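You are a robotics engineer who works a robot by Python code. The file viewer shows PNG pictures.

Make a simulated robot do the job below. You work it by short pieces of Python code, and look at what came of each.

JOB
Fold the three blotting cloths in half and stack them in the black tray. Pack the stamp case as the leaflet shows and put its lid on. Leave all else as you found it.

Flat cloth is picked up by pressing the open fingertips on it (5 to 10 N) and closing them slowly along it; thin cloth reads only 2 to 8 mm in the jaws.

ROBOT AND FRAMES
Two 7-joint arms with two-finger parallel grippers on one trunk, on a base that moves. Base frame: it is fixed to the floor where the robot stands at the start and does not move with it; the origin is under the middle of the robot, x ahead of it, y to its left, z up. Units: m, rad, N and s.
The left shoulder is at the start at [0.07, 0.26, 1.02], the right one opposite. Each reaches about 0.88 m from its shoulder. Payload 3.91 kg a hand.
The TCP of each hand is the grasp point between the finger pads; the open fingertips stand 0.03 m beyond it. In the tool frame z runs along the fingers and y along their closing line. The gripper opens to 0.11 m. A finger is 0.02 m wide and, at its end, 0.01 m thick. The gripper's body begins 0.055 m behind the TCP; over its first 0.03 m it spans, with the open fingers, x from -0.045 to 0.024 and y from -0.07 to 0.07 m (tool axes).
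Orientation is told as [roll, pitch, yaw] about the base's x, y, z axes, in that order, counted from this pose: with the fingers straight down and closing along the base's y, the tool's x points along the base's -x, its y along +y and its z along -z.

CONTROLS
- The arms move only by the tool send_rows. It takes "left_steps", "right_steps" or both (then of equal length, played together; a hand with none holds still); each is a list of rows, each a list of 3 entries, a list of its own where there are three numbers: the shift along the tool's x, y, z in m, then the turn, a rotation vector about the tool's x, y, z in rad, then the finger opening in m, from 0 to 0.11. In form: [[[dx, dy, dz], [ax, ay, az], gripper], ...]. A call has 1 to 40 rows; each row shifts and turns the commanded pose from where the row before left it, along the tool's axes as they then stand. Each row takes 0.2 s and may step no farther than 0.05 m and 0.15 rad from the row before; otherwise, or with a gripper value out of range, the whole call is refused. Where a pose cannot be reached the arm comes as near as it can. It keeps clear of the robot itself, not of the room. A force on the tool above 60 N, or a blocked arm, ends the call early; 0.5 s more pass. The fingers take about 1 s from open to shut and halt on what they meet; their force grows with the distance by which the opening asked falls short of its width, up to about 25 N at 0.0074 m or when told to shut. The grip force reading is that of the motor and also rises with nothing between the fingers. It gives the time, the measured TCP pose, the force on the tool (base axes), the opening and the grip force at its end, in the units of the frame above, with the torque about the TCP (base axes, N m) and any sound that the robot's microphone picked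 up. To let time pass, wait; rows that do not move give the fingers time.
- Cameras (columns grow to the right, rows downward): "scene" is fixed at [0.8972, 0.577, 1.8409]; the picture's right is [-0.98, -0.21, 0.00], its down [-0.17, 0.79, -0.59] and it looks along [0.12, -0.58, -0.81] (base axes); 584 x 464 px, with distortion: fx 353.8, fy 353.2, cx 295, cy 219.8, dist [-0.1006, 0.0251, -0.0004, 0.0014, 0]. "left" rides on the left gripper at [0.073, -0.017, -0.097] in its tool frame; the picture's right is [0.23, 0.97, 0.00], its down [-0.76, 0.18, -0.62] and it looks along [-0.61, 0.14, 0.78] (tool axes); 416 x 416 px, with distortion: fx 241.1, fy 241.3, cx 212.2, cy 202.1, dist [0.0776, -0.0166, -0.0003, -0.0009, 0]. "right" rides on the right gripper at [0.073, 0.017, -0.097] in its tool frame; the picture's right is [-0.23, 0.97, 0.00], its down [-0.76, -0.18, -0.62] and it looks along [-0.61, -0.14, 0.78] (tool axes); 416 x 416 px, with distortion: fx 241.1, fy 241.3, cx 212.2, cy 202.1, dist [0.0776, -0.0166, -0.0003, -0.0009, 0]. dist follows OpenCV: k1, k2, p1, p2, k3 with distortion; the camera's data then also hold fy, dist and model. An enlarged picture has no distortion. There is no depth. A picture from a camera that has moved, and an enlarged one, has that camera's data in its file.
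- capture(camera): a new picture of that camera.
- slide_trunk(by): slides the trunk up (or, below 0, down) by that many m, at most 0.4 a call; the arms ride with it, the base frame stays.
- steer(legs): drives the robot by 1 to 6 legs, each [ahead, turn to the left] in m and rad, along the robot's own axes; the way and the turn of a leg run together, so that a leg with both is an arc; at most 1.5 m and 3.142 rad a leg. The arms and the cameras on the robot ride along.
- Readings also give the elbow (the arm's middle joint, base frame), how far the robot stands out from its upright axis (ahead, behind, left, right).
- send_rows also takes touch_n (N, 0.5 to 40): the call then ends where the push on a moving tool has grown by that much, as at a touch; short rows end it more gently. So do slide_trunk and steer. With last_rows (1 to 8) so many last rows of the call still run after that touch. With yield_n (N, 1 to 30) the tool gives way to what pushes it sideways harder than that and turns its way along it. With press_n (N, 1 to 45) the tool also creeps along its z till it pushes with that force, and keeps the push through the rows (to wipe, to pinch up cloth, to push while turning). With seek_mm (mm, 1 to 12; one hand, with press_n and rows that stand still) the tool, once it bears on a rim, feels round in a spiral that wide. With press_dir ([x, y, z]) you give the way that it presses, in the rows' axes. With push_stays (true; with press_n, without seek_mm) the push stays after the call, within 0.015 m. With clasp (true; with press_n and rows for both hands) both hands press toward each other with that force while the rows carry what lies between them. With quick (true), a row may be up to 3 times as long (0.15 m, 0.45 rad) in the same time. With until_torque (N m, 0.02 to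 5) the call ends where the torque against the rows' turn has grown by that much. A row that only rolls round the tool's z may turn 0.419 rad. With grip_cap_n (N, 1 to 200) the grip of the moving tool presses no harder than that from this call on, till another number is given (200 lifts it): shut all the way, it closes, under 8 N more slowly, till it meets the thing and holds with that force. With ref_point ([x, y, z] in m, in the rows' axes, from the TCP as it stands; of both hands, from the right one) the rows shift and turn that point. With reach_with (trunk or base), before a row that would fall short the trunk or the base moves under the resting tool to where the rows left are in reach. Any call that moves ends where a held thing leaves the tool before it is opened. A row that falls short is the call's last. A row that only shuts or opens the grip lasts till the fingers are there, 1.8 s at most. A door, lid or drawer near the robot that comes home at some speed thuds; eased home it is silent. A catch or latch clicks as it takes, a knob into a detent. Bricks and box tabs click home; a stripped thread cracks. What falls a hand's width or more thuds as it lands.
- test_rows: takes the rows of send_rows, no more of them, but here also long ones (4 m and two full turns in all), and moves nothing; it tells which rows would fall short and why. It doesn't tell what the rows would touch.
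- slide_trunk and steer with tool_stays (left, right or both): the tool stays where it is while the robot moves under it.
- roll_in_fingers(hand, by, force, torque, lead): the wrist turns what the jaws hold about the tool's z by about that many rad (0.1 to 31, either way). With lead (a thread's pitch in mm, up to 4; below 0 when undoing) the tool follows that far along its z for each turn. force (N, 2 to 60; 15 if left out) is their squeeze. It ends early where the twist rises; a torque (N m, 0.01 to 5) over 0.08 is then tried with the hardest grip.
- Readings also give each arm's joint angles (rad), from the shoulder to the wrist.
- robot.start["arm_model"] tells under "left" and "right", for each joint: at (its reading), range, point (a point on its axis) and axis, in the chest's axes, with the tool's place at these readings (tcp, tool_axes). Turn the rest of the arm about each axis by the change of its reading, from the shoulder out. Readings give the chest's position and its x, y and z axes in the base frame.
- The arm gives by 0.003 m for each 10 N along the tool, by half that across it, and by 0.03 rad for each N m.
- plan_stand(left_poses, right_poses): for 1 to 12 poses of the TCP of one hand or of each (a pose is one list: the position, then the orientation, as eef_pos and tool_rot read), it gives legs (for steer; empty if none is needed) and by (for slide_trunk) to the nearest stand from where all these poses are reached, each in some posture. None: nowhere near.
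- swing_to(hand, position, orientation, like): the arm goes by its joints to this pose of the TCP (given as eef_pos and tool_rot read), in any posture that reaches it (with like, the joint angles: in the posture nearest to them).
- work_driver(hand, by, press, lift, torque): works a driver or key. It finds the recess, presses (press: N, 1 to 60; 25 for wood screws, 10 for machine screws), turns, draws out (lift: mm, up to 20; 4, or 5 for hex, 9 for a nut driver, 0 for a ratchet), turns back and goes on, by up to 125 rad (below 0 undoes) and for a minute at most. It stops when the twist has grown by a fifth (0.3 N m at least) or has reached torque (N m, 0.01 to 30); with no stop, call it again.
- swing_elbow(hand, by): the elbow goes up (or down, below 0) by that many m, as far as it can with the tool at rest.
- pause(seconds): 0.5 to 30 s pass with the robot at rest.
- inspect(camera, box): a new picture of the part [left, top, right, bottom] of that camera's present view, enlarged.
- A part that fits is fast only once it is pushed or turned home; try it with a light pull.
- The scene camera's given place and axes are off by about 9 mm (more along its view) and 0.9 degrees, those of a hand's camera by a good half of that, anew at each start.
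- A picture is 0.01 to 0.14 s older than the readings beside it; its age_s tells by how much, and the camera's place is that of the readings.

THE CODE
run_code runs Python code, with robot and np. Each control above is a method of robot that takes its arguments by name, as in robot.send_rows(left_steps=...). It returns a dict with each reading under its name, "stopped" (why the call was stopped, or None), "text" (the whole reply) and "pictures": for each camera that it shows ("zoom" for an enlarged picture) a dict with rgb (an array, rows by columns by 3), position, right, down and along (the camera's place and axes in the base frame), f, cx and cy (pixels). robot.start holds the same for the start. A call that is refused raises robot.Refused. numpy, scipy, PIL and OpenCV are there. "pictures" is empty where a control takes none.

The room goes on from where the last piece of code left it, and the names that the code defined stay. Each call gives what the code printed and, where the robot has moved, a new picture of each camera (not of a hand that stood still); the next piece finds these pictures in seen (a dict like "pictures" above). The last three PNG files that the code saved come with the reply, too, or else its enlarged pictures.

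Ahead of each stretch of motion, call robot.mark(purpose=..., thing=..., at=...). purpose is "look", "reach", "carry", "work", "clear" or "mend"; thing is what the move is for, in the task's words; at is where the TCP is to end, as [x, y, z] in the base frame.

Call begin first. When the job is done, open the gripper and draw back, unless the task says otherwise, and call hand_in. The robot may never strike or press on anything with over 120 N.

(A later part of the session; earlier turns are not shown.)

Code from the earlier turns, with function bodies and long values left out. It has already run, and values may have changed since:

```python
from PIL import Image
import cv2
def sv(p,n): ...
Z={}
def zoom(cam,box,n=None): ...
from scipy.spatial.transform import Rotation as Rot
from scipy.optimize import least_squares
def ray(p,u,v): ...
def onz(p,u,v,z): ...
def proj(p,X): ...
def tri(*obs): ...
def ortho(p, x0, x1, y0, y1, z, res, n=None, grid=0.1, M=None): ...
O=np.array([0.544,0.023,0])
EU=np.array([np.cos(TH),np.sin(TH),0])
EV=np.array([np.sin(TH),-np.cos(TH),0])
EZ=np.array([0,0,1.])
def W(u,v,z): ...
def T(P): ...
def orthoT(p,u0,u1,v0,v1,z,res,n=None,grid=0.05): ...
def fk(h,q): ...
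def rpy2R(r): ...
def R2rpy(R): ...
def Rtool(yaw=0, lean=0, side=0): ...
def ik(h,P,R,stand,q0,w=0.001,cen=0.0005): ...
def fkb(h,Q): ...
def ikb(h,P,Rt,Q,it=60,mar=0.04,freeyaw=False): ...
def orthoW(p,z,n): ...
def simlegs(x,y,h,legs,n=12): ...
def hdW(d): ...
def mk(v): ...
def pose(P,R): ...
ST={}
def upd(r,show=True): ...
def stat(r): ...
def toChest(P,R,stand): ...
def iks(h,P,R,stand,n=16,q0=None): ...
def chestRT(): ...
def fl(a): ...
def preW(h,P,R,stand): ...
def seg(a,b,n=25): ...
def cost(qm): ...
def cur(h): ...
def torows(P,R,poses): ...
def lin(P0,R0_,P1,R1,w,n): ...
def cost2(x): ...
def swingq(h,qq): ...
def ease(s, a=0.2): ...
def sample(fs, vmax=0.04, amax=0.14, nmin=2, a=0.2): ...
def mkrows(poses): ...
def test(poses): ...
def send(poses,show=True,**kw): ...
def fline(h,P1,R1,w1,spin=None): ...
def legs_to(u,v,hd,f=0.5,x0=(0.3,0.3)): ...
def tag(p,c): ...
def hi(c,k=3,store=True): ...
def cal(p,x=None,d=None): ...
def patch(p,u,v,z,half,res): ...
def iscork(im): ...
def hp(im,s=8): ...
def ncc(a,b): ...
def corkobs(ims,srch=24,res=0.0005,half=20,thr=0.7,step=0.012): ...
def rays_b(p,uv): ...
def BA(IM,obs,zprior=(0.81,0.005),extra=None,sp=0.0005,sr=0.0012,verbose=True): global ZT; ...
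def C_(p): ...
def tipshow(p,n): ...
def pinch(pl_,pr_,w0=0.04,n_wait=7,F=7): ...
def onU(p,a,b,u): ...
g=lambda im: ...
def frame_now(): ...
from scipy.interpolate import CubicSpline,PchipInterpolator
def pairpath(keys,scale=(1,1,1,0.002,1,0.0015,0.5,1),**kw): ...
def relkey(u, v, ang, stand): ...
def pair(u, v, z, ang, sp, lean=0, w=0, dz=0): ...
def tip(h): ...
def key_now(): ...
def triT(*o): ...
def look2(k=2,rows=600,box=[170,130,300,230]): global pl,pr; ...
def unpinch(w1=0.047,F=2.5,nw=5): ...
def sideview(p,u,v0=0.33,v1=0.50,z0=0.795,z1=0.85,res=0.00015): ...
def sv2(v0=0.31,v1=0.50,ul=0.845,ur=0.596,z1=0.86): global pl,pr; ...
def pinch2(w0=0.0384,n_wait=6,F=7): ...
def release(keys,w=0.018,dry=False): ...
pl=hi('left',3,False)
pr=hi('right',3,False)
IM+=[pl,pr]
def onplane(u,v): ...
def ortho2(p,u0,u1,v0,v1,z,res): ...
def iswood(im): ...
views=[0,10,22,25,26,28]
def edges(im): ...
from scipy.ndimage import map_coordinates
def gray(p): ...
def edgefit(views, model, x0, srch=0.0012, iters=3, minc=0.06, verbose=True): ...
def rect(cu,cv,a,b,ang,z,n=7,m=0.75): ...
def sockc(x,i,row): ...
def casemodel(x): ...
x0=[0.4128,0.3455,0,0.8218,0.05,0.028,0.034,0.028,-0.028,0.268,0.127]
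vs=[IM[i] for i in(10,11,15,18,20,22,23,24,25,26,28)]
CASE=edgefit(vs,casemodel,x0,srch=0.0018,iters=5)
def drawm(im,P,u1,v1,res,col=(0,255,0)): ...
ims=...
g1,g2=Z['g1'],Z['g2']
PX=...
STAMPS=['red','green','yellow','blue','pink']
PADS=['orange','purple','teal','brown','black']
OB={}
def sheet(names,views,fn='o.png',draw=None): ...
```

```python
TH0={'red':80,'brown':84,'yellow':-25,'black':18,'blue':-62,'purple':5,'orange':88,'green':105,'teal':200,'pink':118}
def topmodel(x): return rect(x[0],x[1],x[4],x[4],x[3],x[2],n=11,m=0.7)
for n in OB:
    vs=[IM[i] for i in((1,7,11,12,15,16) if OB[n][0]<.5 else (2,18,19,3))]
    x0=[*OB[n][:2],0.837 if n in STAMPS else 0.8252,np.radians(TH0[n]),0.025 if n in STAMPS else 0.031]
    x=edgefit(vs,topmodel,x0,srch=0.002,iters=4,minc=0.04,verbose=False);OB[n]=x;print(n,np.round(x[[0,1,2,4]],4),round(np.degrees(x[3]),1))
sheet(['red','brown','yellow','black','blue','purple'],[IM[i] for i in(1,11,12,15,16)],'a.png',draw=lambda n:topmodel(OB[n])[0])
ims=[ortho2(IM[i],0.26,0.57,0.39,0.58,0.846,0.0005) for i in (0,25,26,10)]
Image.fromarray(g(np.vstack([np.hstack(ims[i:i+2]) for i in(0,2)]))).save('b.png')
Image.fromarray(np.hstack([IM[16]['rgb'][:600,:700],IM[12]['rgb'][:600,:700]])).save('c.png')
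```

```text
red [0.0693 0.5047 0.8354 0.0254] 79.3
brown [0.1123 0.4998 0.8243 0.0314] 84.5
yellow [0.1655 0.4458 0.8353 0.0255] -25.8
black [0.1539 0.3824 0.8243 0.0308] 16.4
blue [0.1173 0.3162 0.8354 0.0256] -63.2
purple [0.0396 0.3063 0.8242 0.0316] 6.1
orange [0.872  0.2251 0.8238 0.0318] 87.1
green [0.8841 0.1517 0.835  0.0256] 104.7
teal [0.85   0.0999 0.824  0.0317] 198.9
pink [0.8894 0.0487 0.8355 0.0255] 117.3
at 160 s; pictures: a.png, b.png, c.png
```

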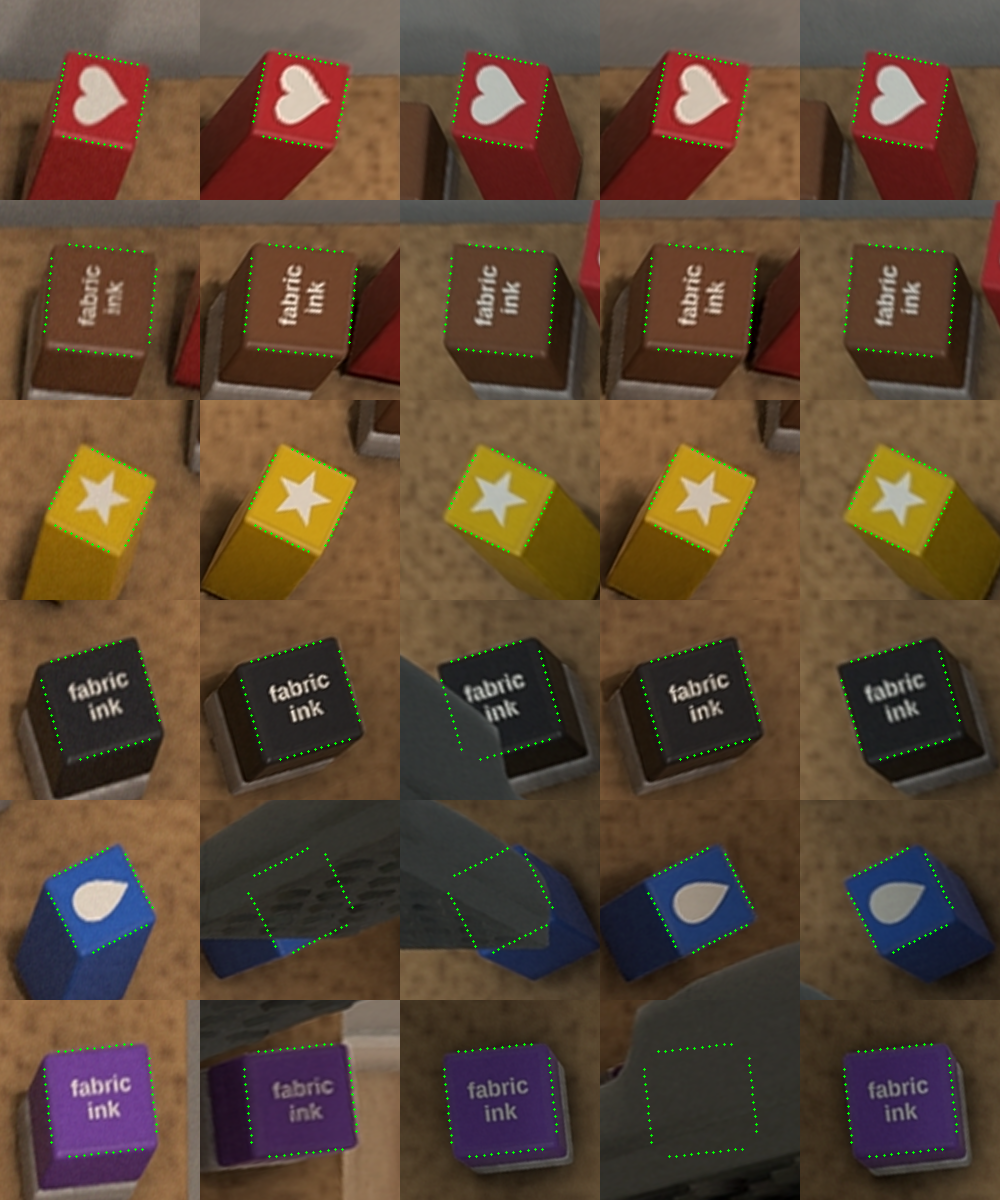

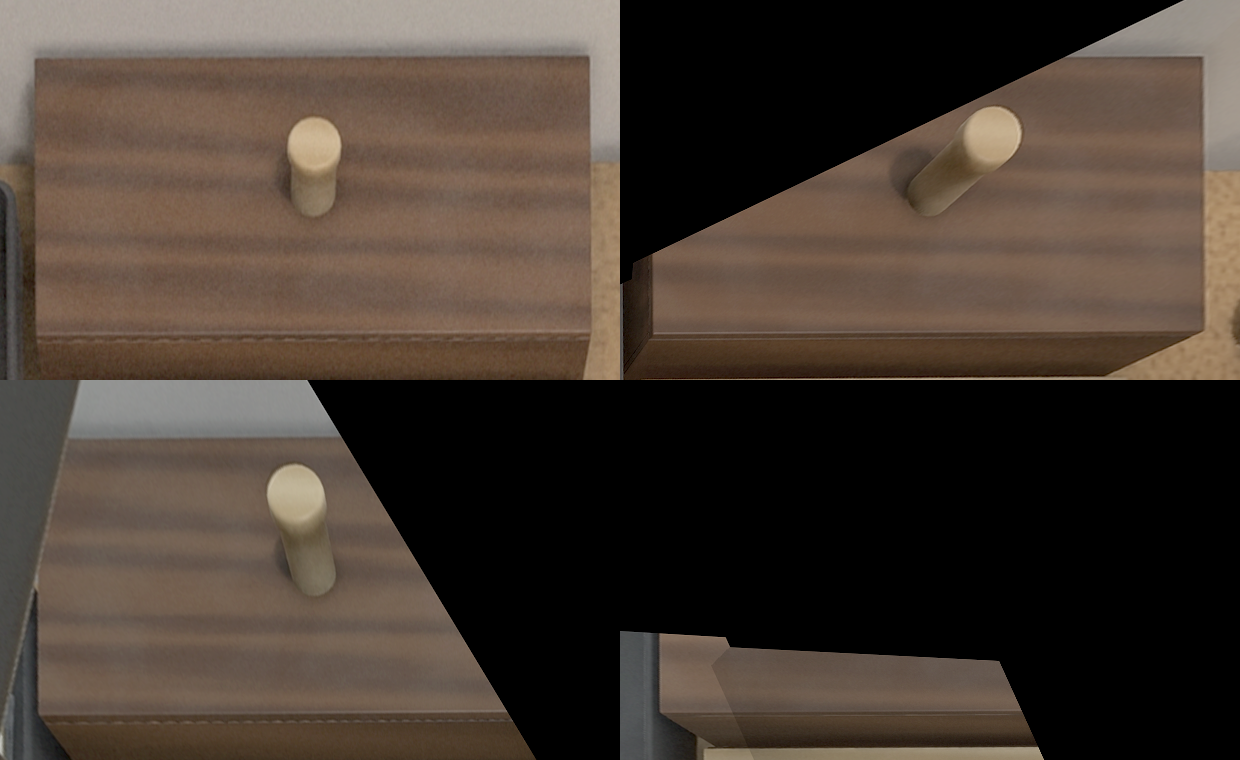

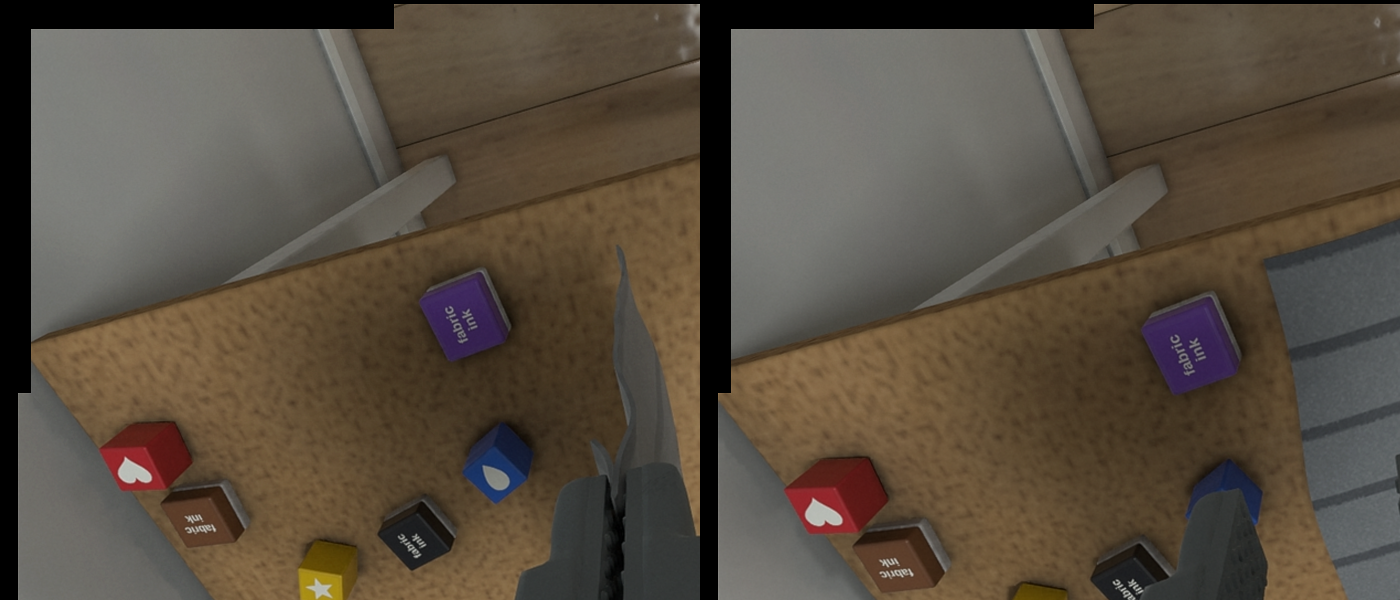

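```python
q=C_(IM[16]);print('baseboard foot',T(onz(q,385,110,0)),'top/wall line',[T(onz(q,345,112,z))[1].round(3) for z in(0.06,0.08,0.1)],[T(onz(q,361,112,z))[1].round(3) for z in(0.06,0.08,0.1)])
q=C_(IM[12]);print(T(onz(q,1092-700,112,0)))
def Rg(yaw,p=0): return Rtool(yaw)@Rot.from_euler('y',np.radians(p)).as_matrix()
def sock(n,C=None):
    C=CASE if C is None else C
    return sockc(C,STAMPS.index(n),0) if n in STAMPS else sockc(C,PADS.index(n),1)
def feas(n,h,psi,p,stand):
    o=[];th=TH0[n]
    for (u,v),yaw,z in((OB[n][:2],psi+th,0.82),(OB[n][:2],psi+th,0.90),(sock(n),psi,0.83),(sock(n),psi,0.88)):
        R=Rg(yaw,p);q,e,m,Pl=iks(h,W(u,v,z)-0.03*R[:,2],R,stand,n=6,q0=np.array([2.0,0.4,-2.0,1.7,-0.9,0.3,0.]));o.append(m if e<0.001 else -e)
    return min(o[:2]),min(o[2:])
plan=[('red','right',90,28),('yellow','right',90,0),('blue','right',180,0),('green','left',180,0),('pink','left',180,0),('orange','left',180,0),('teal','left',90,0),('purple','right',90,0),('black','right',90,0),('brown','right',90,28)]
stands=[(0.40,-0.142,22,1.14),(0.40,-0.142,12,1.14),(0.40,-0.142,4,1.14),(0.40,-0.142,-4,1.14),(0.39,-0.19,4,1.14),(0.39,-0.19,-3,1.14),(0.385,-0.22,0,1.14)]
for n,h,psi,p in plan: print('%-7s'%n,' | '.join('%5.2f %5.2f'%feas(n,h,psi,p,s) for s in stands))
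```

```text
baseboard foot [-0.0448  0.5479  0.    ] top/wall line [np.float64(0.581), np.float64(0.575), np.float64(0.568)] [np.float64(0.561), np.float64(0.555), np.float64(0.548)]
[-0.0515  0.5494  0.    ]
red      0.15  0.03 |  0.24 -0.05 |  0.40 -0.11 |  0.41 -0.16 |  0.41 -0.13 |  0.45 -0.18 |  0.46 -0.17
yellow   0.21  0.38 |  0.30  0.30 |  0.30  0.25 |  0.20  0.21 |  0.29  0.24 |  0.29  0.15 |  0.26  0.16
blue     0.03  0.34 |  0.20  0.41 |  0.31  0.38 |  0.26  0.34 |  0.32  0.35 |  0.34  0.25 |  0.33  0.29
green    0.21 -0.01 |  0.17  0.22 |  0.03  0.39 | -0.08  0.42 |  0.09  0.34 | -0.04  0.36 |  0.06  0.35
pink     0.11 -0.14 | -0.02 -0.06 | -0.09 -0.00 | -0.04  0.21 | -0.05 -0.02 |  0.03  0.16 | -0.07 -0.01
orange   0.30  0.17 |  0.23  0.38 |  0.16  0.38 | -0.02  0.33 |  0.20  0.43 |  0.05  0.35 |  0.08  0.37
teal     0.16 -0.04 | -0.01  0.13 | -0.04  0.30 | -0.04  0.40 |  0.06  0.26 | -0.05  0.39 | -0.00  0.33
purple  -0.02  0.36 |  0.12  0.39 |  0.23  0.28 |  0.15  0.14 |  0.24  0.25 |  0.28  0.10 |  0.23  0.12
black    0.18  0.14 |  0.27  0.33 |  0.24  0.26 |  0.36  0.36 |  0.28  0.37 |  0.32  0.42 |  0.19  0.30
brown    0.24  0.16 |  0.32  0.14 |  0.37  0.07 |  0.40 -0.02 |  0.41  0.03 |  0.48 -0.04 |  0.47 -0.09
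at 160 s; pictures: none, as the robot has not moved
```

```python
robot.mark(purpose='clear',thing='green blotting cloth',at=fl(W(0.825,0.29,0.93)))
r=release([(0.715,0.295,0.905,0,0.226,20,0.04)])
look2()
```

```text
test: 9 rows: every row is in reach
t=162.9 stopped: None
  left [0.8281 0.2842 0.9335] rot [  20.3    0.  -171.3] F [0.2, -0.2, -0.1] w 0.0397 g 0.0 q [ 2.01  0.64 -2.1   1.97 -0.98 -0.05  0.91]
  right [0.6013 0.2843 0.9332] rot [-20.   -0.3   8.7] F [0.0, -0.2, -0.5] w 0.0397 g 0.0 q [ 2.04 -0.22 -1.96  1.79 -1.24  0.09  2.35]
  base [ 0.3999 -0.1422] hd 22.1 chest z 1.1384
  err left [ 0.0001 -0.0006  0.0003] 0.29
  err right [-0.0007 -0.0005  0.    ] 0.29
at 163 s; pictures: scene, right, left, o.png, s.png
```

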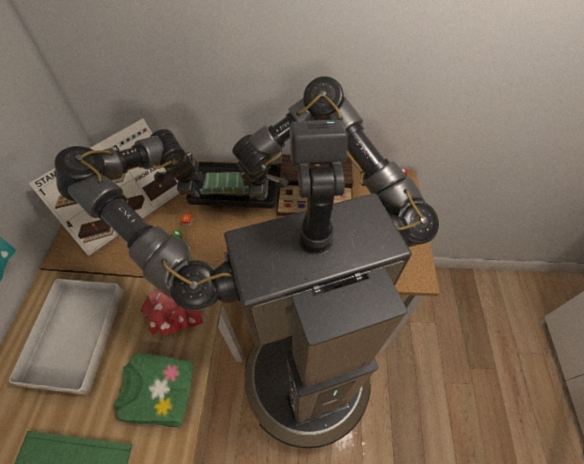

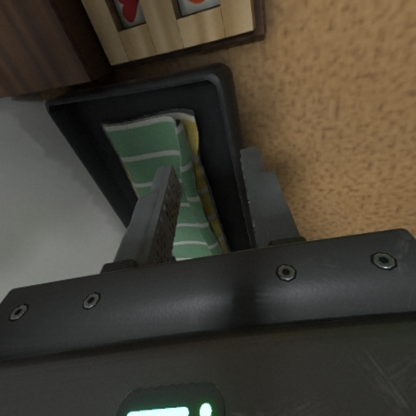

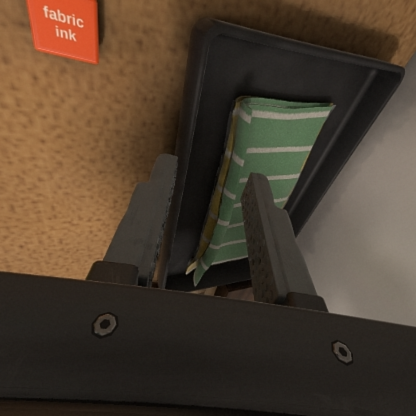

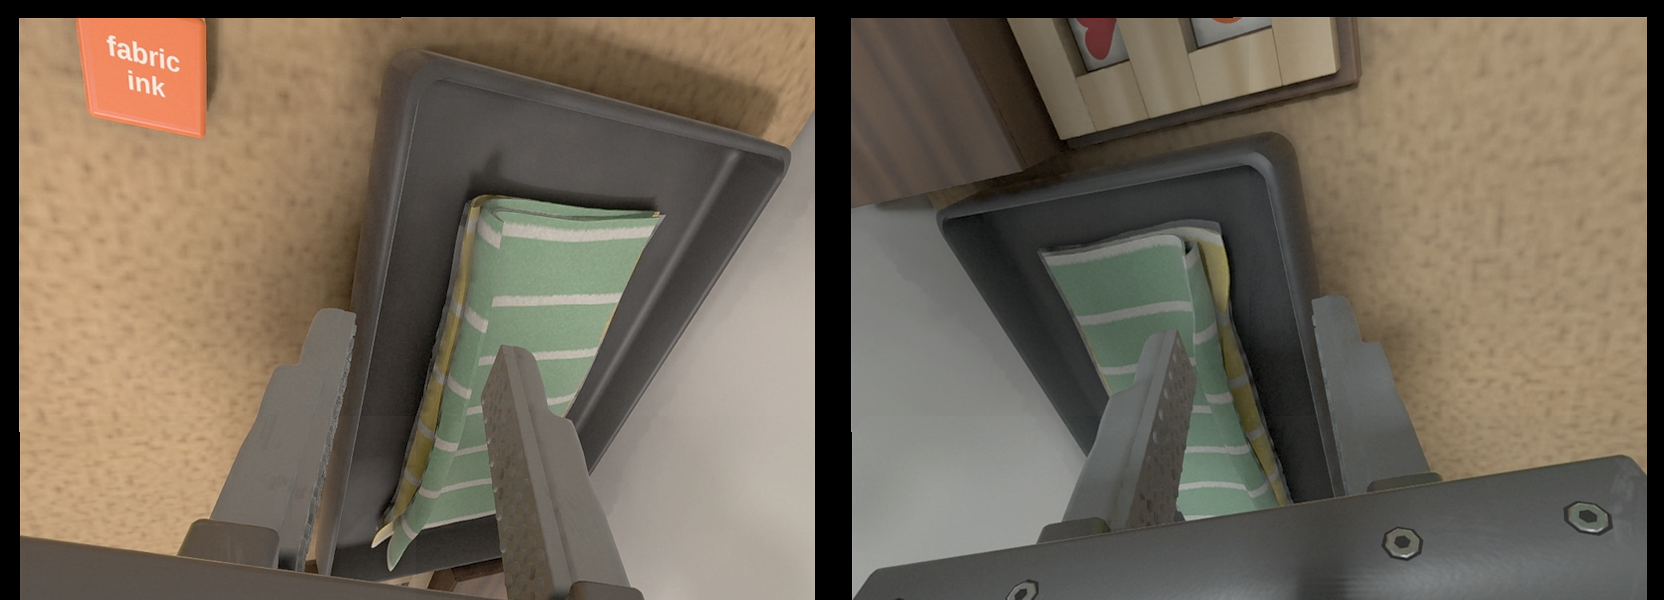

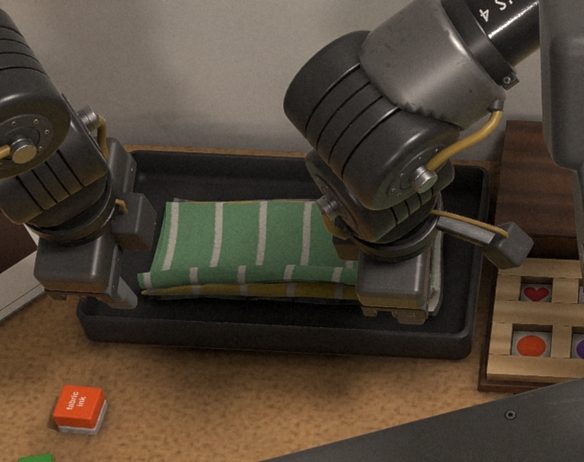

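```python
print('apex L',triT((Z['s'],138,274),(pl,501,222)),'apex R',triT((pl,390,571),(pr,1186-832,253)))
pl=hi('left',3,False);pr=hi('right',3,False)
Image.fromarray(np.vstack([sideview(pl,0.846,0.31,0.49,z1=0.87,res=0.0002),sideview(pr,0.594,0.31,0.49,z1=0.87,res=0.0002)])).save('sv.png')
```

```text
apex L (array([0.8463, 0.3471, 0.8422]), [0.0003, 0.0003]) apex R (array([0.596 , 0.3467, 0.8455]), [0.0006, 0.0006])
at 163 s; pictures: sv.png
```

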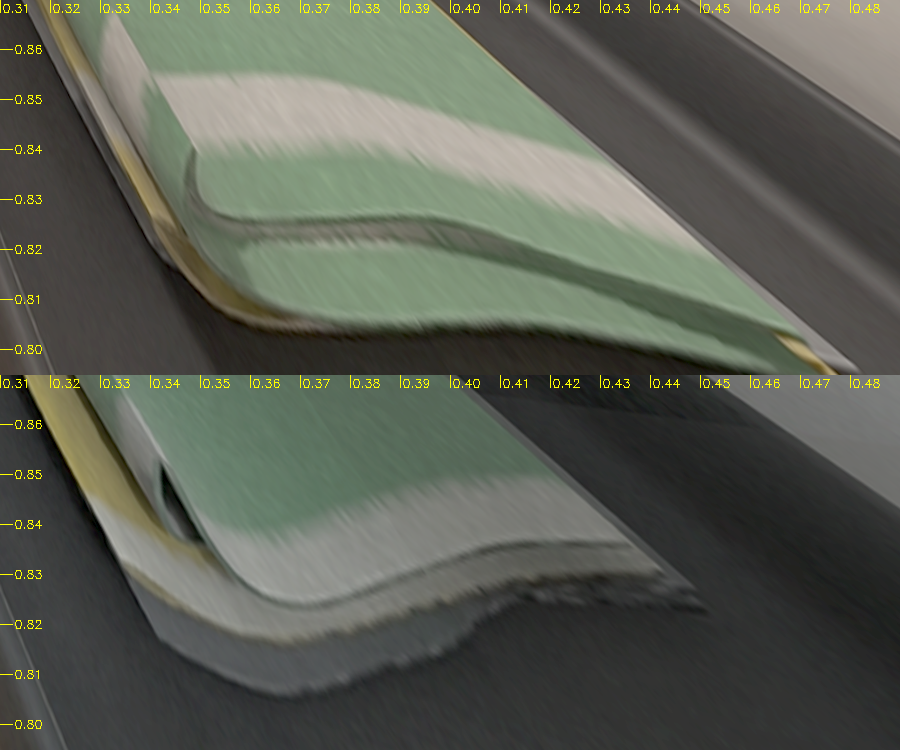

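```python
robot.mark(purpose='work',thing='folded blotting cloths',at=fl(W(0.803,0.345,0.845)))
k=list(key_now());k[6]=0.0
ps=pairpath([k,(0.72,0.355,0.885,0,0.18,12,0),(0.721,0.376,0.853,0,0.165,8,0),(0.721,0.368,0.835,0,0.165,8,0),(0.721,0.356,0.825,0,0.165,7,0),(0.721,0.348,0.82,0,0.165,6,0)],vmax=0.014,a=0.2)
if test(ps):
    r=send(ps)
    r=send({h:[(*cur(h),0)]*7 for h in('left','right')},press_n=7)
look2()
```

```text
test: 17 rows: every row is in reach
t=166.7 stopped: None
  left [0.8037 0.3446 0.8485] rot [   6.1   -0.2 -171.4] F [0.0, -0.1, 0.2] w 0.0 g 18.8 q [ 1.82  0.34 -2.16  1.5  -1.    0.19  0.79]
  right [0.6385 0.3445 0.8495] rot [-6.4  0.2  8.6] F [-0.2, -0.3, 0.2] w 0.0 g 19.7 q [ 1.81 -0.22 -2.1   1.33 -1.1   0.26  1.95]
  base [ 0.3999 -0.1422] hd 22.1 chest z 1.1375
  err left [ 0.0002 -0.0003 -0.0013] 0.26
  err right [ 0.     -0.0003 -0.0003] 0.48
t=168.4 stopped: None
  left [0.8036 0.3457 0.8394] rot [   6.3   -0.2 -171.4] F [0.5, 0.5, 6.0] w 0.0 g 19.6 q [ 1.8   0.33 -2.16  1.48 -0.99  0.18  0.78]
  right [0.6384 0.346  0.8393] rot [-6.1  0.1  8.7] F [-0.4, 0.0, 7.3] w 0.0 g 19.6 q [ 1.78 -0.22 -2.11  1.3  -1.09  0.25  1.93]
  base [ 0.3999 -0.1422] hd 22.1 chest z 1.1376
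  err left [-0.0002  0.0011 -0.0091] 0.23
  err right [-0.0001  0.0015 -0.0102] 0.37
at 168 s; pictures: scene, right, left, o.png, s.png
```

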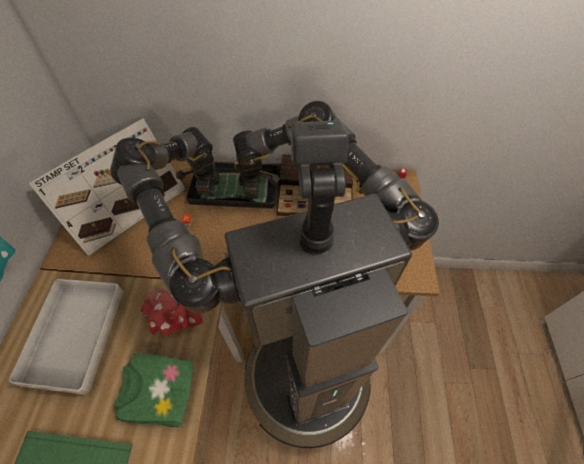

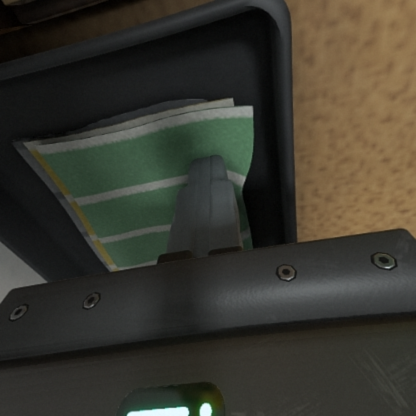

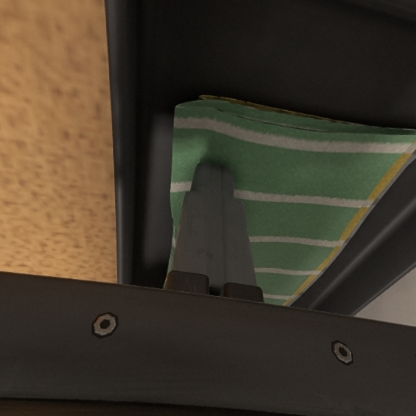

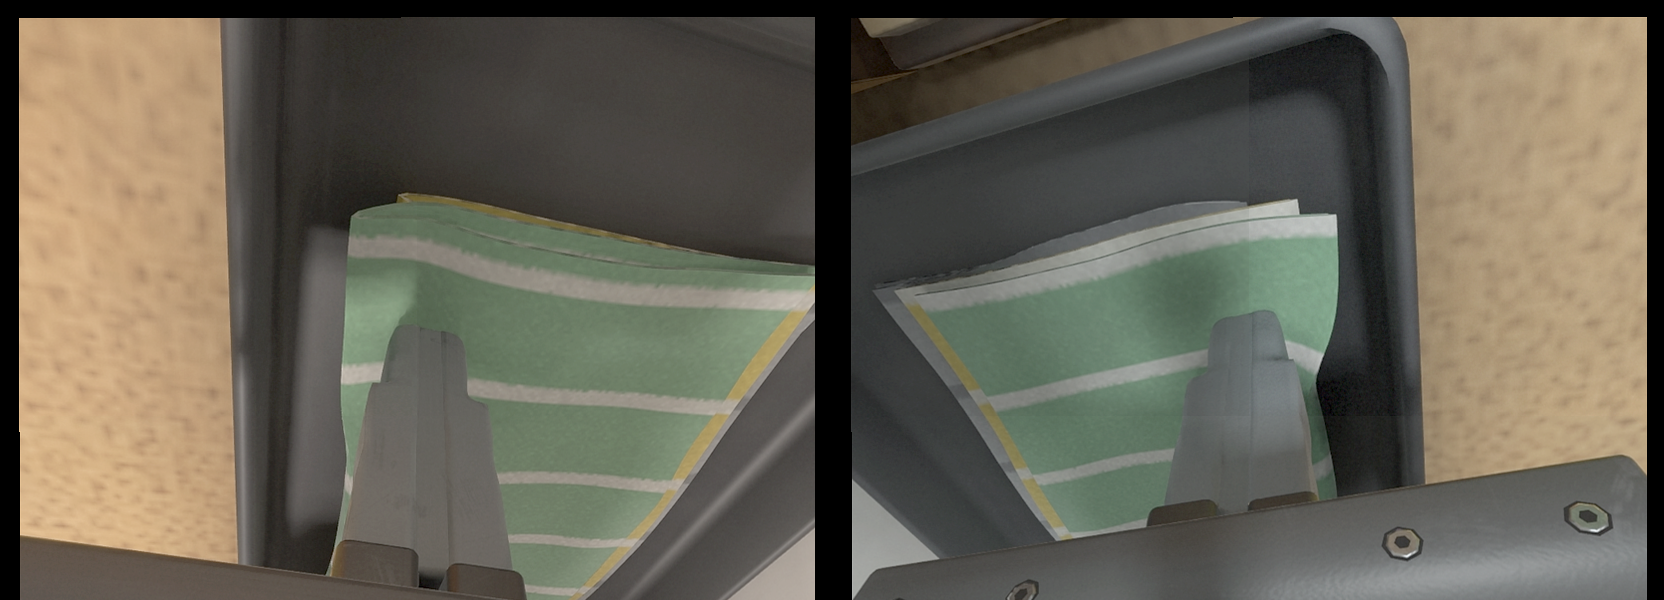

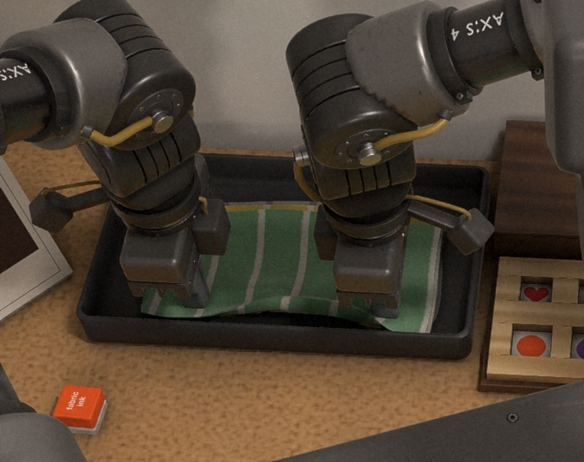

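```python
YAW={'left':270.,'right':90.}
def hkey(h):
    P,R=cur(h);y=R[:,1];yaw=np.degrees(np.arctan2(-(y@EV),y@EU));yaw=YAW[h]+(yaw-YAW[h]+180)%360-180
    M=Rtool(yaw).T@R;pit=np.degrees(np.arctan2(M[0,2],M[2,2]))
    return np.r_[T(tip(h)),yaw,pit,ST[h+'_width']]
def hpath(h,keys,w0=None):
    k0=hkey(h)
    if w0 is not None:k0[5]=w0
    K=np.array([k0]+[list(k) for k in keys],float);R0_=cur(h)[1];res=Rot.from_matrix(R0_@Rg(k0[3],k0[4]).T).as_rotvec()
    d=np.r_[0,np.cumsum(np.linalg.norm(np.diff(K,axis=0)*[1,1,1,0.004,0.004,0.01],axis=1))];sp=PchipInterpolator(d/d[-1],K)
    def f(s):
        k=sp(s);R=Rot.from_rotvec(res*max(0,1-s/0.7)).as_matrix()@Rg(k[3],k[4]);return W(*k[:3])-0.03*R[:,2],R,float(np.clip(k[5],0,0.11))
    f.yaw=K[-1,3];return f
BODY=np.array([[x,y,z] for x in(-.045,.024) for y in(-.07,.07) for z in(-.055,-.085)]+[[x,y,z] for x,z in((.108,-.102),(.094,-.084)) for y in(-.045,.045)]+[[.06*np.cos(a),.06*np.sin(a),z] for a in np.arange(8)*np.pi/4 for z in(-.13,-.24)])
def clear(ps):
    for h,pp in ps.items():
        X=np.array([T(P+BODY@R.T) for P,R,_ in pp]);print('  ',h,'max V %.3f'%X[...,1].max(),'min body z %.3f'%X[...,2].min(),end='')
    print();return max(np.array([T(P+BODY@R.T) for P,R,_ in pp])[...,1].max() for pp in ps.values())<0.562
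def go(keys,vmax=0.04,amax=0.145,a=0.25,w0={},pre=0,post=0,**kw):
    fs={h:hpath(h,k,w0.get(h)) for h,k in keys.items()};ps=sample(fs,vmax=vmax,amax=amax,a=a)
    for h in ps: ps[h]=[(*cur(h),w0.get(h,ps[h][0][2]))]*pre+ps[h]+[ps[h][-1]]*post
    if not(clear(ps) and test(ps)): raise RuntimeError('not sent')
    for h in fs:YAW[h]=fs[h].yaw
    return send(ps,**kw)
print(hkey('left'),hkey('right'))
robot.mark(purpose='reach',thing='red heart stamp',at=fl(W(0.069,0.49,0.857)))
o=OB['red'];p=OB['pink']
r=go({'right':[(0.632,0.349,0.86,91,0,0),(0.56,0.35,0.91,100,3,0.01),(0.25,0.39,0.915,145,18,0.036),(o[0]+0.015,o[1]-0.025,0.885,167,26,0.036),(o[0],o[1]-0.004,0.855,169.3,27,0.036)],
      'left':[(0.805,0.345,0.86,270,0,0),(0.82,0.28,0.90,275,0,0.01),(0.875,0.09,0.885,293,0,0.04),(p[0],p[1],0.855,297.3,0,0.04)]},w0={'left':0,'right':0})
zoom('scene',[175,145,290,225],'s')
```

```text
[  0.8035   0.349    0.8096 269.84    -0.174    0.    ] [ 0.6383  0.3492  0.8095 89.9712  0.1159  0.    ]
   right max V 0.545 min body z 0.890   left max V 0.409 min body z 0.888
test: 25 rows: every row is in reach
t=173.8 stopped: None
  left [0.8889 0.0497 0.8837] rot [  -0.6    0.3 -143.8] F [0.0, 0.1, 0.0] w 0.0401 g 0.0 q [ 2.07  1.05 -2.22  2.38 -1.26  0.03  1.34]
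  right [0.0716 0.4871 0.8782] rot [ 0.1 26.8 88.2] F [0.2, 0.3, 0.0] w 0.0351 g 0.1 q [ 2.01  1.32 -2.18  2.04 -1.2  -0.43 -0.35]
  base [ 0.3999 -0.1422] hd 22.1 chest z 1.1386
  err right [-0.0002 -0.0002 -0.0035] 0.23
  err left [-0.0005  0.001  -0.0013] 0.71
at 174 s; pictures: scene, right, left, s.png
```

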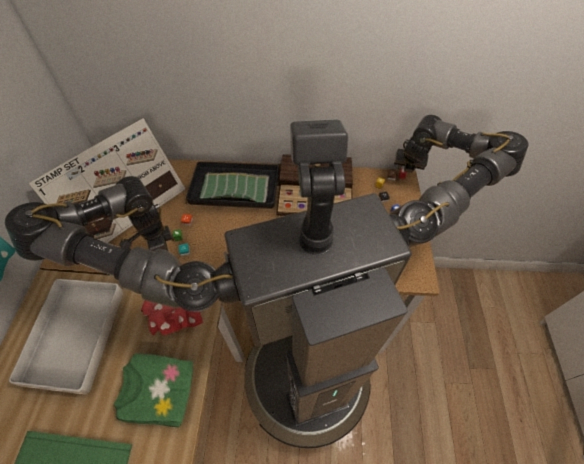

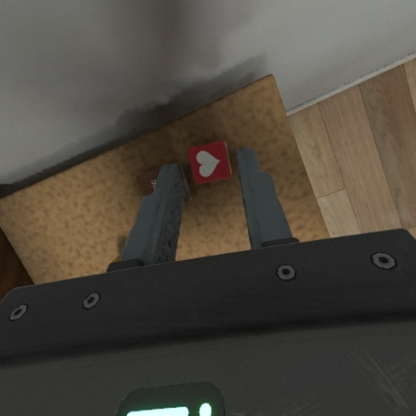

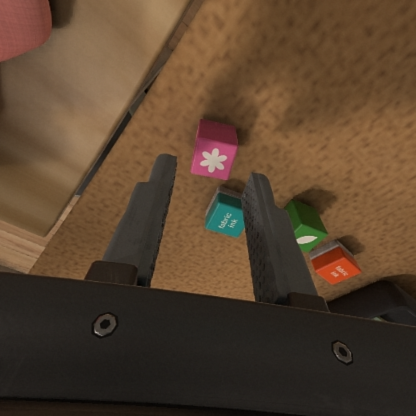

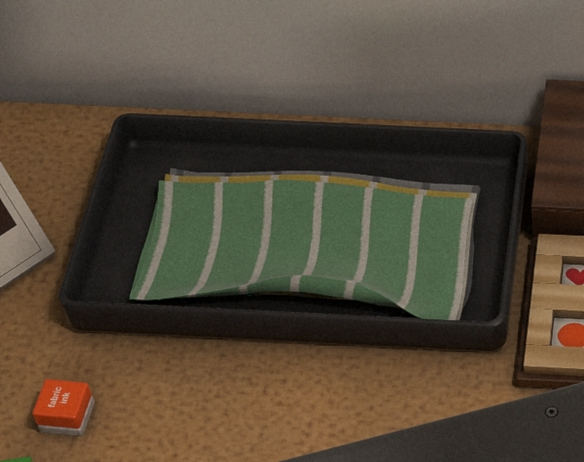

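```python
ZTOP={n:0.8353 for n in STAMPS}|{n:0.8242 for n in PADS};SZ={n:0.0255 for n in STAMPS}|{n:0.0315 for n in PADS}
def refit(n,p,x0=None,z=None,srch=0.002):
    z=ZTOP[n] if z is None else z;o=OB[n] if x0 is None else x0
    m=lambda x:topmodel([x[0],x[1],z,x[2],x[3]])
    x=edgefit([p],m,[o[0],o[1],o[3],SZ[n]],srch=srch,iters=4,minc=0.035,verbose=False)
    out=np.array([x[0],x[1],z,x[2],x[3]]);print(n,'shift mm',np.round((out[:2]-o[:2])*1e3,2),'dang %.1f'%np.degrees(out[3]-o[3]),'size %.1f'%(x[3]*1e3))
    im=drawm(ortho2(p,x[0]-.03,x[0]+.03,x[1]-.03,x[1]+.03,z,0.00015)[:400,:400],m(x)[0],x[0]+.03,x[1]+.03,0.00015)
    return out,im
pl=hi('left');pr=hi('right');IM+=[pl,pr]
a,ia=refit('red',pr);b,ib=refit('pink',pl)
oth={n:refit(n,pl) for n in('green','teal','orange')}
Image.fromarray(np.hstack([ia,ib]+[v[1] for v in oth.values()])).save('o.png')
```

```text
red shift mm [ 0.52 -0.12] dang 0.0 size 25.9
pink shift mm [0.13 0.31] dang 1.3 size 25.9
green shift mm [0.1  0.36] dang 0.3 size 25.0
teal shift mm [0.38 0.61] dang -0.5 size 30.8
orange shift mm [ 0.54 -0.6 ] dang 0.3 size 31.4
at 174 s; pictures: o.png
```

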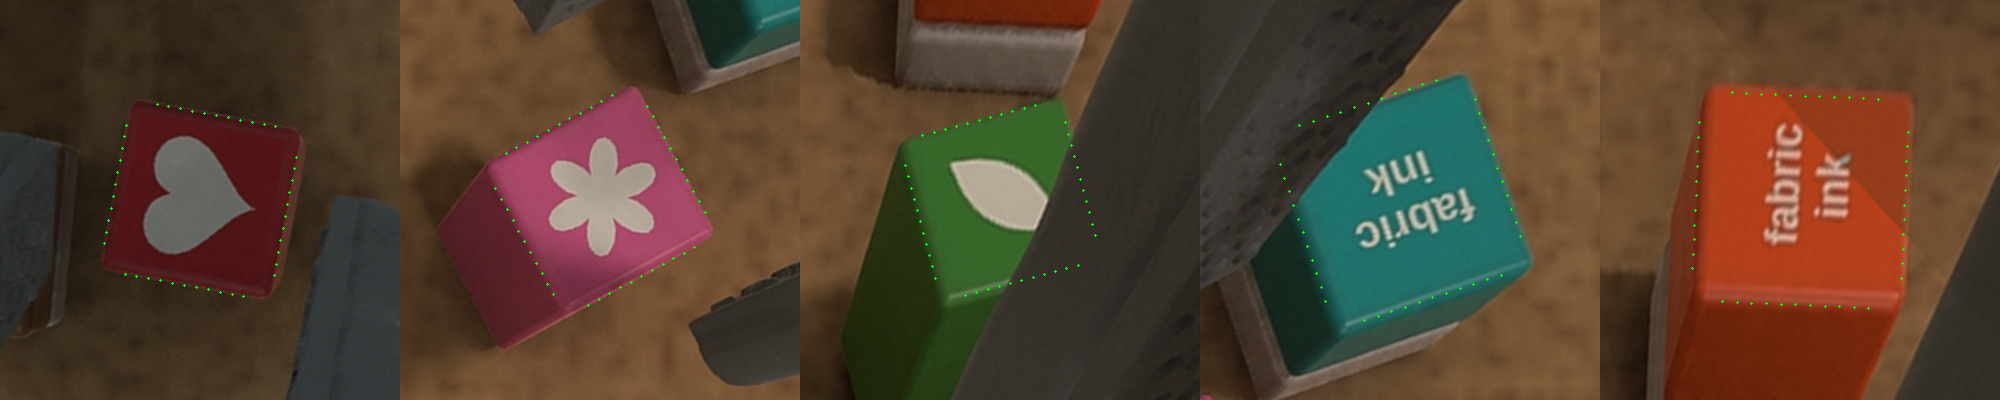

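```python
OB['red']=a;OB['pink']=b;OB['pink'][3]=np.radians(118)
o=OB['red'];p=OB['pink']
r=go({'right':[(o[0],o[1],0.842,169.3,27,0.030),(o[0],o[1]+0.001,0.8245,169.3,27,0.030)],'left':[(p[0],p[1],0.84,298,0,0.04),(p[0],p[1],0.817,298,0,0.04)]},w0={'right':0.030},pre=1,vmax=0.008,a=0.2,touch_n=5)
def inh(h,box=(150,95,270,215),n='i.png'):
    z=tag(zoom(h,list(box)),h);return z
a_=inh('right');b_=inh('left',(155,100,275,220));Image.fromarray(g(np.hstack([b_['rgb'],a_['rgb']]))).save('o.png')
```

```text
right max V 0.550 min body z 0.880   left max V 0.134 min body z 0.902
test: 7 rows: every row is in reach
t=176.2 stopped: None
  left [0.8893 0.0489 0.8469] rot [   0.2   -0.1 -143.3] F [0.0, -0.1, 0.2] w 0.0401 g 0.1 q [ 1.96  1.06 -2.24  2.35 -1.21 -0.09  1.31]
  right [0.0727 0.4928 0.8519] rot [-0.1 27.3 87.7] F [-0.1, -0.4, 0.1] w 0.03 g 0.0 q [ 1.89  1.31 -2.14  2.   -1.13 -0.48 -0.38]
  base [ 0.3999 -0.1422] hd 22.1 chest z 1.1374
  err right [0.0003 0.0006 0.0007] 0.4
  err left [-0.0002 -0.0001 -0.0001] 0.21
at 176 s; pictures: scene, right, left, o.png
```

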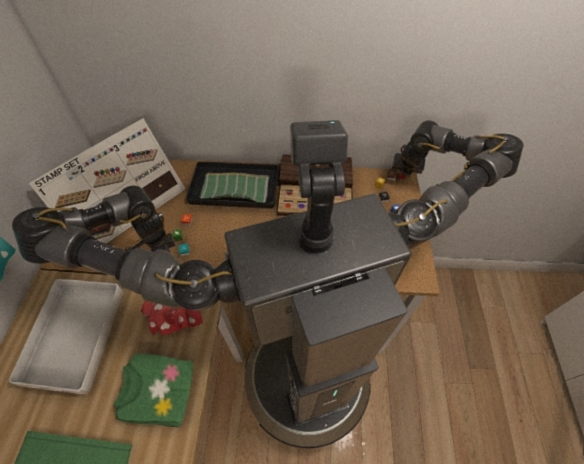

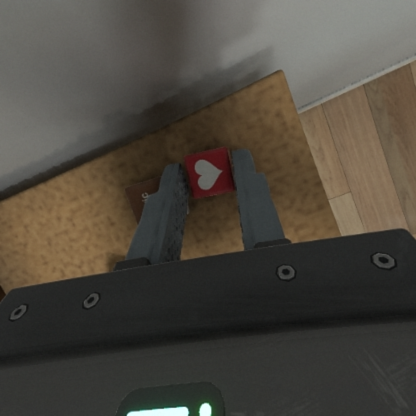

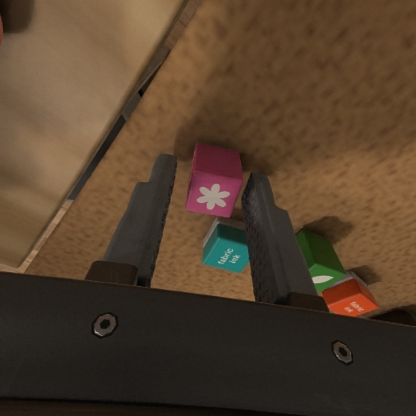

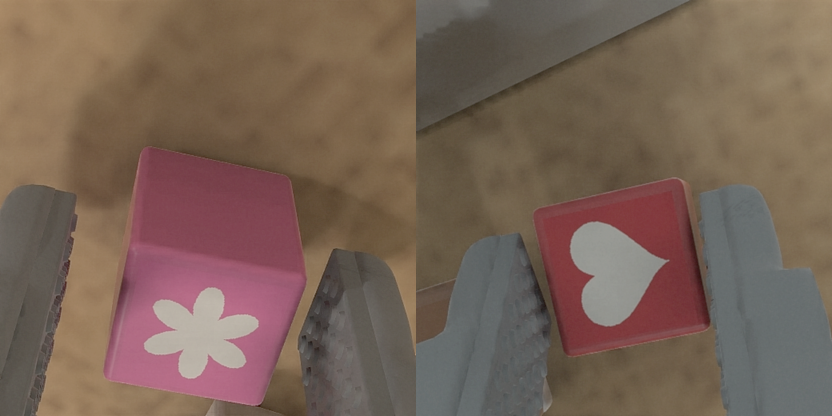

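```python
HELD={}
def Robj(ang): return Rot.from_euler('z',ang).as_matrix()
def close(hs,w=0.012):
    return send({h:[(*cur(h),w)] for h in hs})
def seat(h,n):
    z=tag(zoom(h,[150,100,280,240]),h);x,im=refit(n,z);P,R=cur(h)
    top=W(*x[:3]);HELD[h]=dict(n=n,p=R.T@(top-P),R=R.T@Robj(x[3]),img=z,x=x)
    print('  in tool: top centre mm',np.round(HELD[h]['p']*1e3,2),'width',ST[h+'_width'],'yaw off %.2f'%((hkey(h)[3]-np.degrees(x[3])+45)%90-45));return im
r=close(['left','right'])
Image.fromarray(g(np.hstack([seat('left','pink'),seat('right','red')]))).save('o.png')
```

```text
t=177.0 stopped: None
  left [0.8893 0.0491 0.8468] rot [   0.2   -0.1 -143.3] F [0.0, 0.1, 0.3] w 0.025 g 24.9 q [ 1.96  1.06 -2.24  2.35 -1.21 -0.09  1.31]
  right [0.0726 0.4929 0.8517] rot [-0.1 27.3 87.7] F [0.0, -0.5, 0.2] w 0.025 g 24.8 q [ 1.89  1.31 -2.14  2.   -1.13 -0.48 -0.38]
  base [ 0.3999 -0.1422] hd 22.1 chest z 1.1374
  err left [-0.      0.0002 -0.0001] 0.0
  err right [-0.0001  0.0001 -0.0002] 0.0
pink shift mm [-0.2  -0.46] dang -0.2 size 26.0
  in tool: top centre mm [ 0.32 -0.45 11.5 ] width 0.025 yaw off 0.14
red shift mm [0.41 0.6 ] dang -0.2 size 25.7
  in tool: top centre mm [ 3.6  -0.03 20.31] width 0.025 yaw off -0.06
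at 177 s; pictures: scene, right, left, o.png
```

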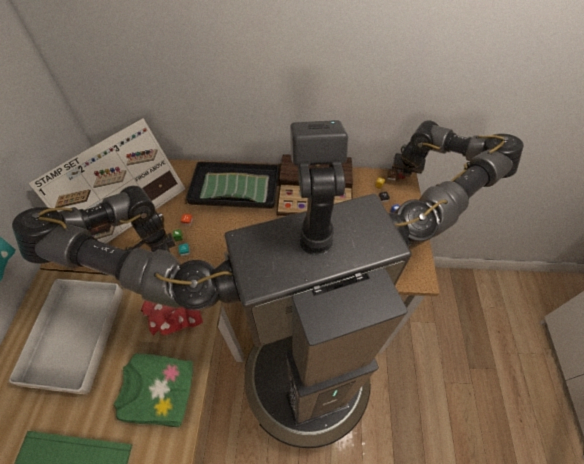

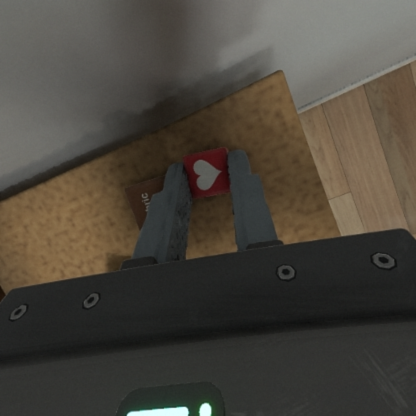

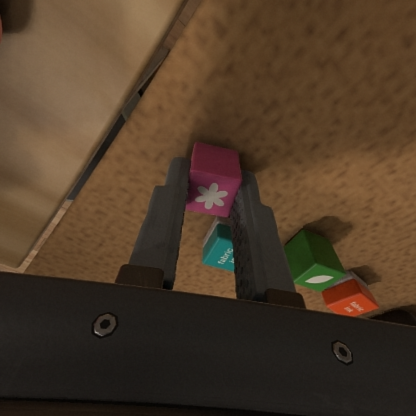

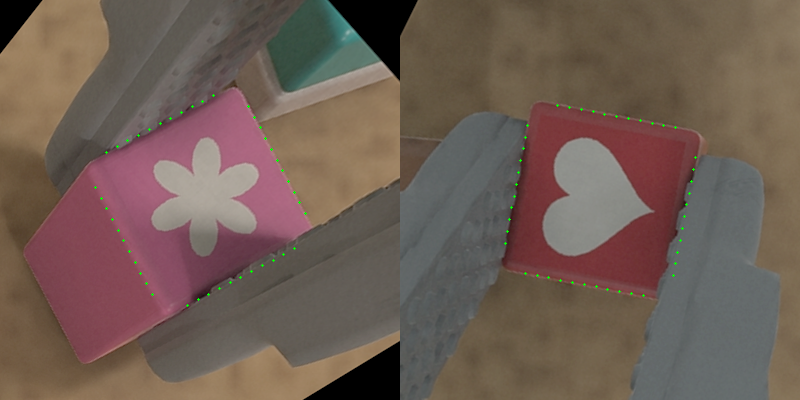

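```python
def placekey(h,ztop,C=None,w=0.012):
    C=CASE if C is None else C;H=HELD[h];n=H['n']
    R=Robj(C[2])@H['R'].T;P=W(*sock(n,C),ztop)-R@H['p']
    y=R[:,1];yaw=np.degrees(np.arctan2(-(y@EV),y@EU))%360;M=Rtool(yaw).T@R;pit=np.degrees(np.arctan2(M[0,2],M[2,2]))
    return np.r_[T(P+0.03*R[:,2]),yaw,pit,w]
HT={n:0.034 for n in STAMPS}|{n:0.023 for n in PADS}
def up(k,dz,du=0,dv=0,dy=0,w=None):
    k=np.array(k,float).copy();k[:4]+=[du,dv,dz,dy]
    if w is not None:k[5]=w
    return k
kr=hkey('right');kl=hkey('left');kr[5]=kl[5]=0.012
kp=placekey('right',CASE[3]+0.007+HT['red']);print(kp)
robot.mark(purpose='carry',thing='red heart stamp',at=fl(W(*kp[:3])+EZ*0.012))
r=go({'right':[up(kr,0.035,0,-0.004),(0.13,0.44,0.89,158,27,0.012),(0.32,0.365,0.895,120,27,0.012),up(kp,0.03,-0.03,0,3),up(kp,0.012),kp],
      'left':[up(kl,0.04),(0.87,0.08,0.885,285,0,0.012),(0.83,0.14,0.90,240,0,0.012)]},w0={'left':0.012,'right':0.012},vmax=0.035,a=0.3)
def slip(h):
    H=HELD[h];z=tag(zoom(h,[150,100,280,240]),h)
    # compare the top face in the tool frame
    out=[]
    for p in(H['img'],z):
        q=C_(p);gg=np.arange(-60,61)*0.00016;A,B=np.meshgrid(gg,gg);L=H['p']+np.stack([A.ravel(),B.ravel(),0*A.ravel()],1)@H['R'].T
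        uv=proj(q,p['tcp']+L@p['R'].T).astype(np.float32);out.append(cv2.remap(p['rgb'],uv[:,0].reshape(A.shape),uv[:,1].reshape(A.shape),cv2.INTER_LINEAR).astype(np.float32).sum(2))
    m,dx,dy=ncc(out[0][12:-12,12:-12],out[1]);print('  slip mm %.2f %.2f (match %.2f)'%(dx*.16,dy*.16,m));return dx*.00016,dy*.00016,m
def casefit(h,n=None,show=True):
    p=hi(h);IM.append(p)
    m=lambda x:casemodel(np.r_[x[:3],CASE[3:]]);P,N=casemodel(CASE)
    x=edgefit([p],m,CASE[:3],srch=0.0015,iters=4);C=np.r_[x,CASE[3:]]
    n=n or HELD[h]['n'];s=sock(n,C);print('  socket shift mm',np.round((s-sock(n))*1e3,2),'dang %.2f'%np.degrees(x[2]-CASE[2]))
    if show:
        im=drawm(ortho2(p,s[0]-.08,s[0]+.08,s[1]-.06,s[1]+.06,CASE[3],0.0002),casemodel(C)[0],s[0]+.08,s[1]+.06,0.0002);Image.fromarray(g(im)).save('o.png')
    return C
slip('right');slip('left');C=casefit('right')
k=placekey('right',CASE[3]+0.007+HT['red'],C);print('to go',np.round((k-hkey('right'))[:5]*[1e3,1e3,1e3,1,1],2))
```

```text
[ 0.5117  0.372   0.8528 90.2543 27.2729  0.012 ]
   right max V 0.550 min body z 0.882   left max V 0.233 min body z 0.903
test: 26 rows: every row is in reach
t=182.7 stopped: None
  left [0.8302 0.14   0.9306] rot [ -0.2   0.2 158.9] F [-0.3, 0.1, -0.1] w 0.025 g 25.0 q [ 2.09  0.75 -2.1   2.25 -1.22  0.19  0.53]
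  right [0.5253 0.3708 0.8802] rot [-0.1 27.3  9.4] F [-0.2, -0.1, 0.0] w 0.025 g 24.9 q [ 1.89 -0.3  -2.37  1.23 -1.35  0.69  1.67]
  base [ 0.3999 -0.1422] hd 22.1 chest z 1.1374
  err right [-0.0001 -0.0011  0.0008] 0.46
  err left [0.0002 0.     0.0006] 0.32
  slip mm 0.52 0.31 (match 0.96)
  slip mm -0.34 0.04 (match 0.80)
 n [168] med err 0.15 mm
  socket shift mm [ 0.76 -0.04] dang -0.00
to go [ 0.93  0.89 -0.79 -0.45 -0.06]
at 183 s; pictures: scene, right, left, o.png
```

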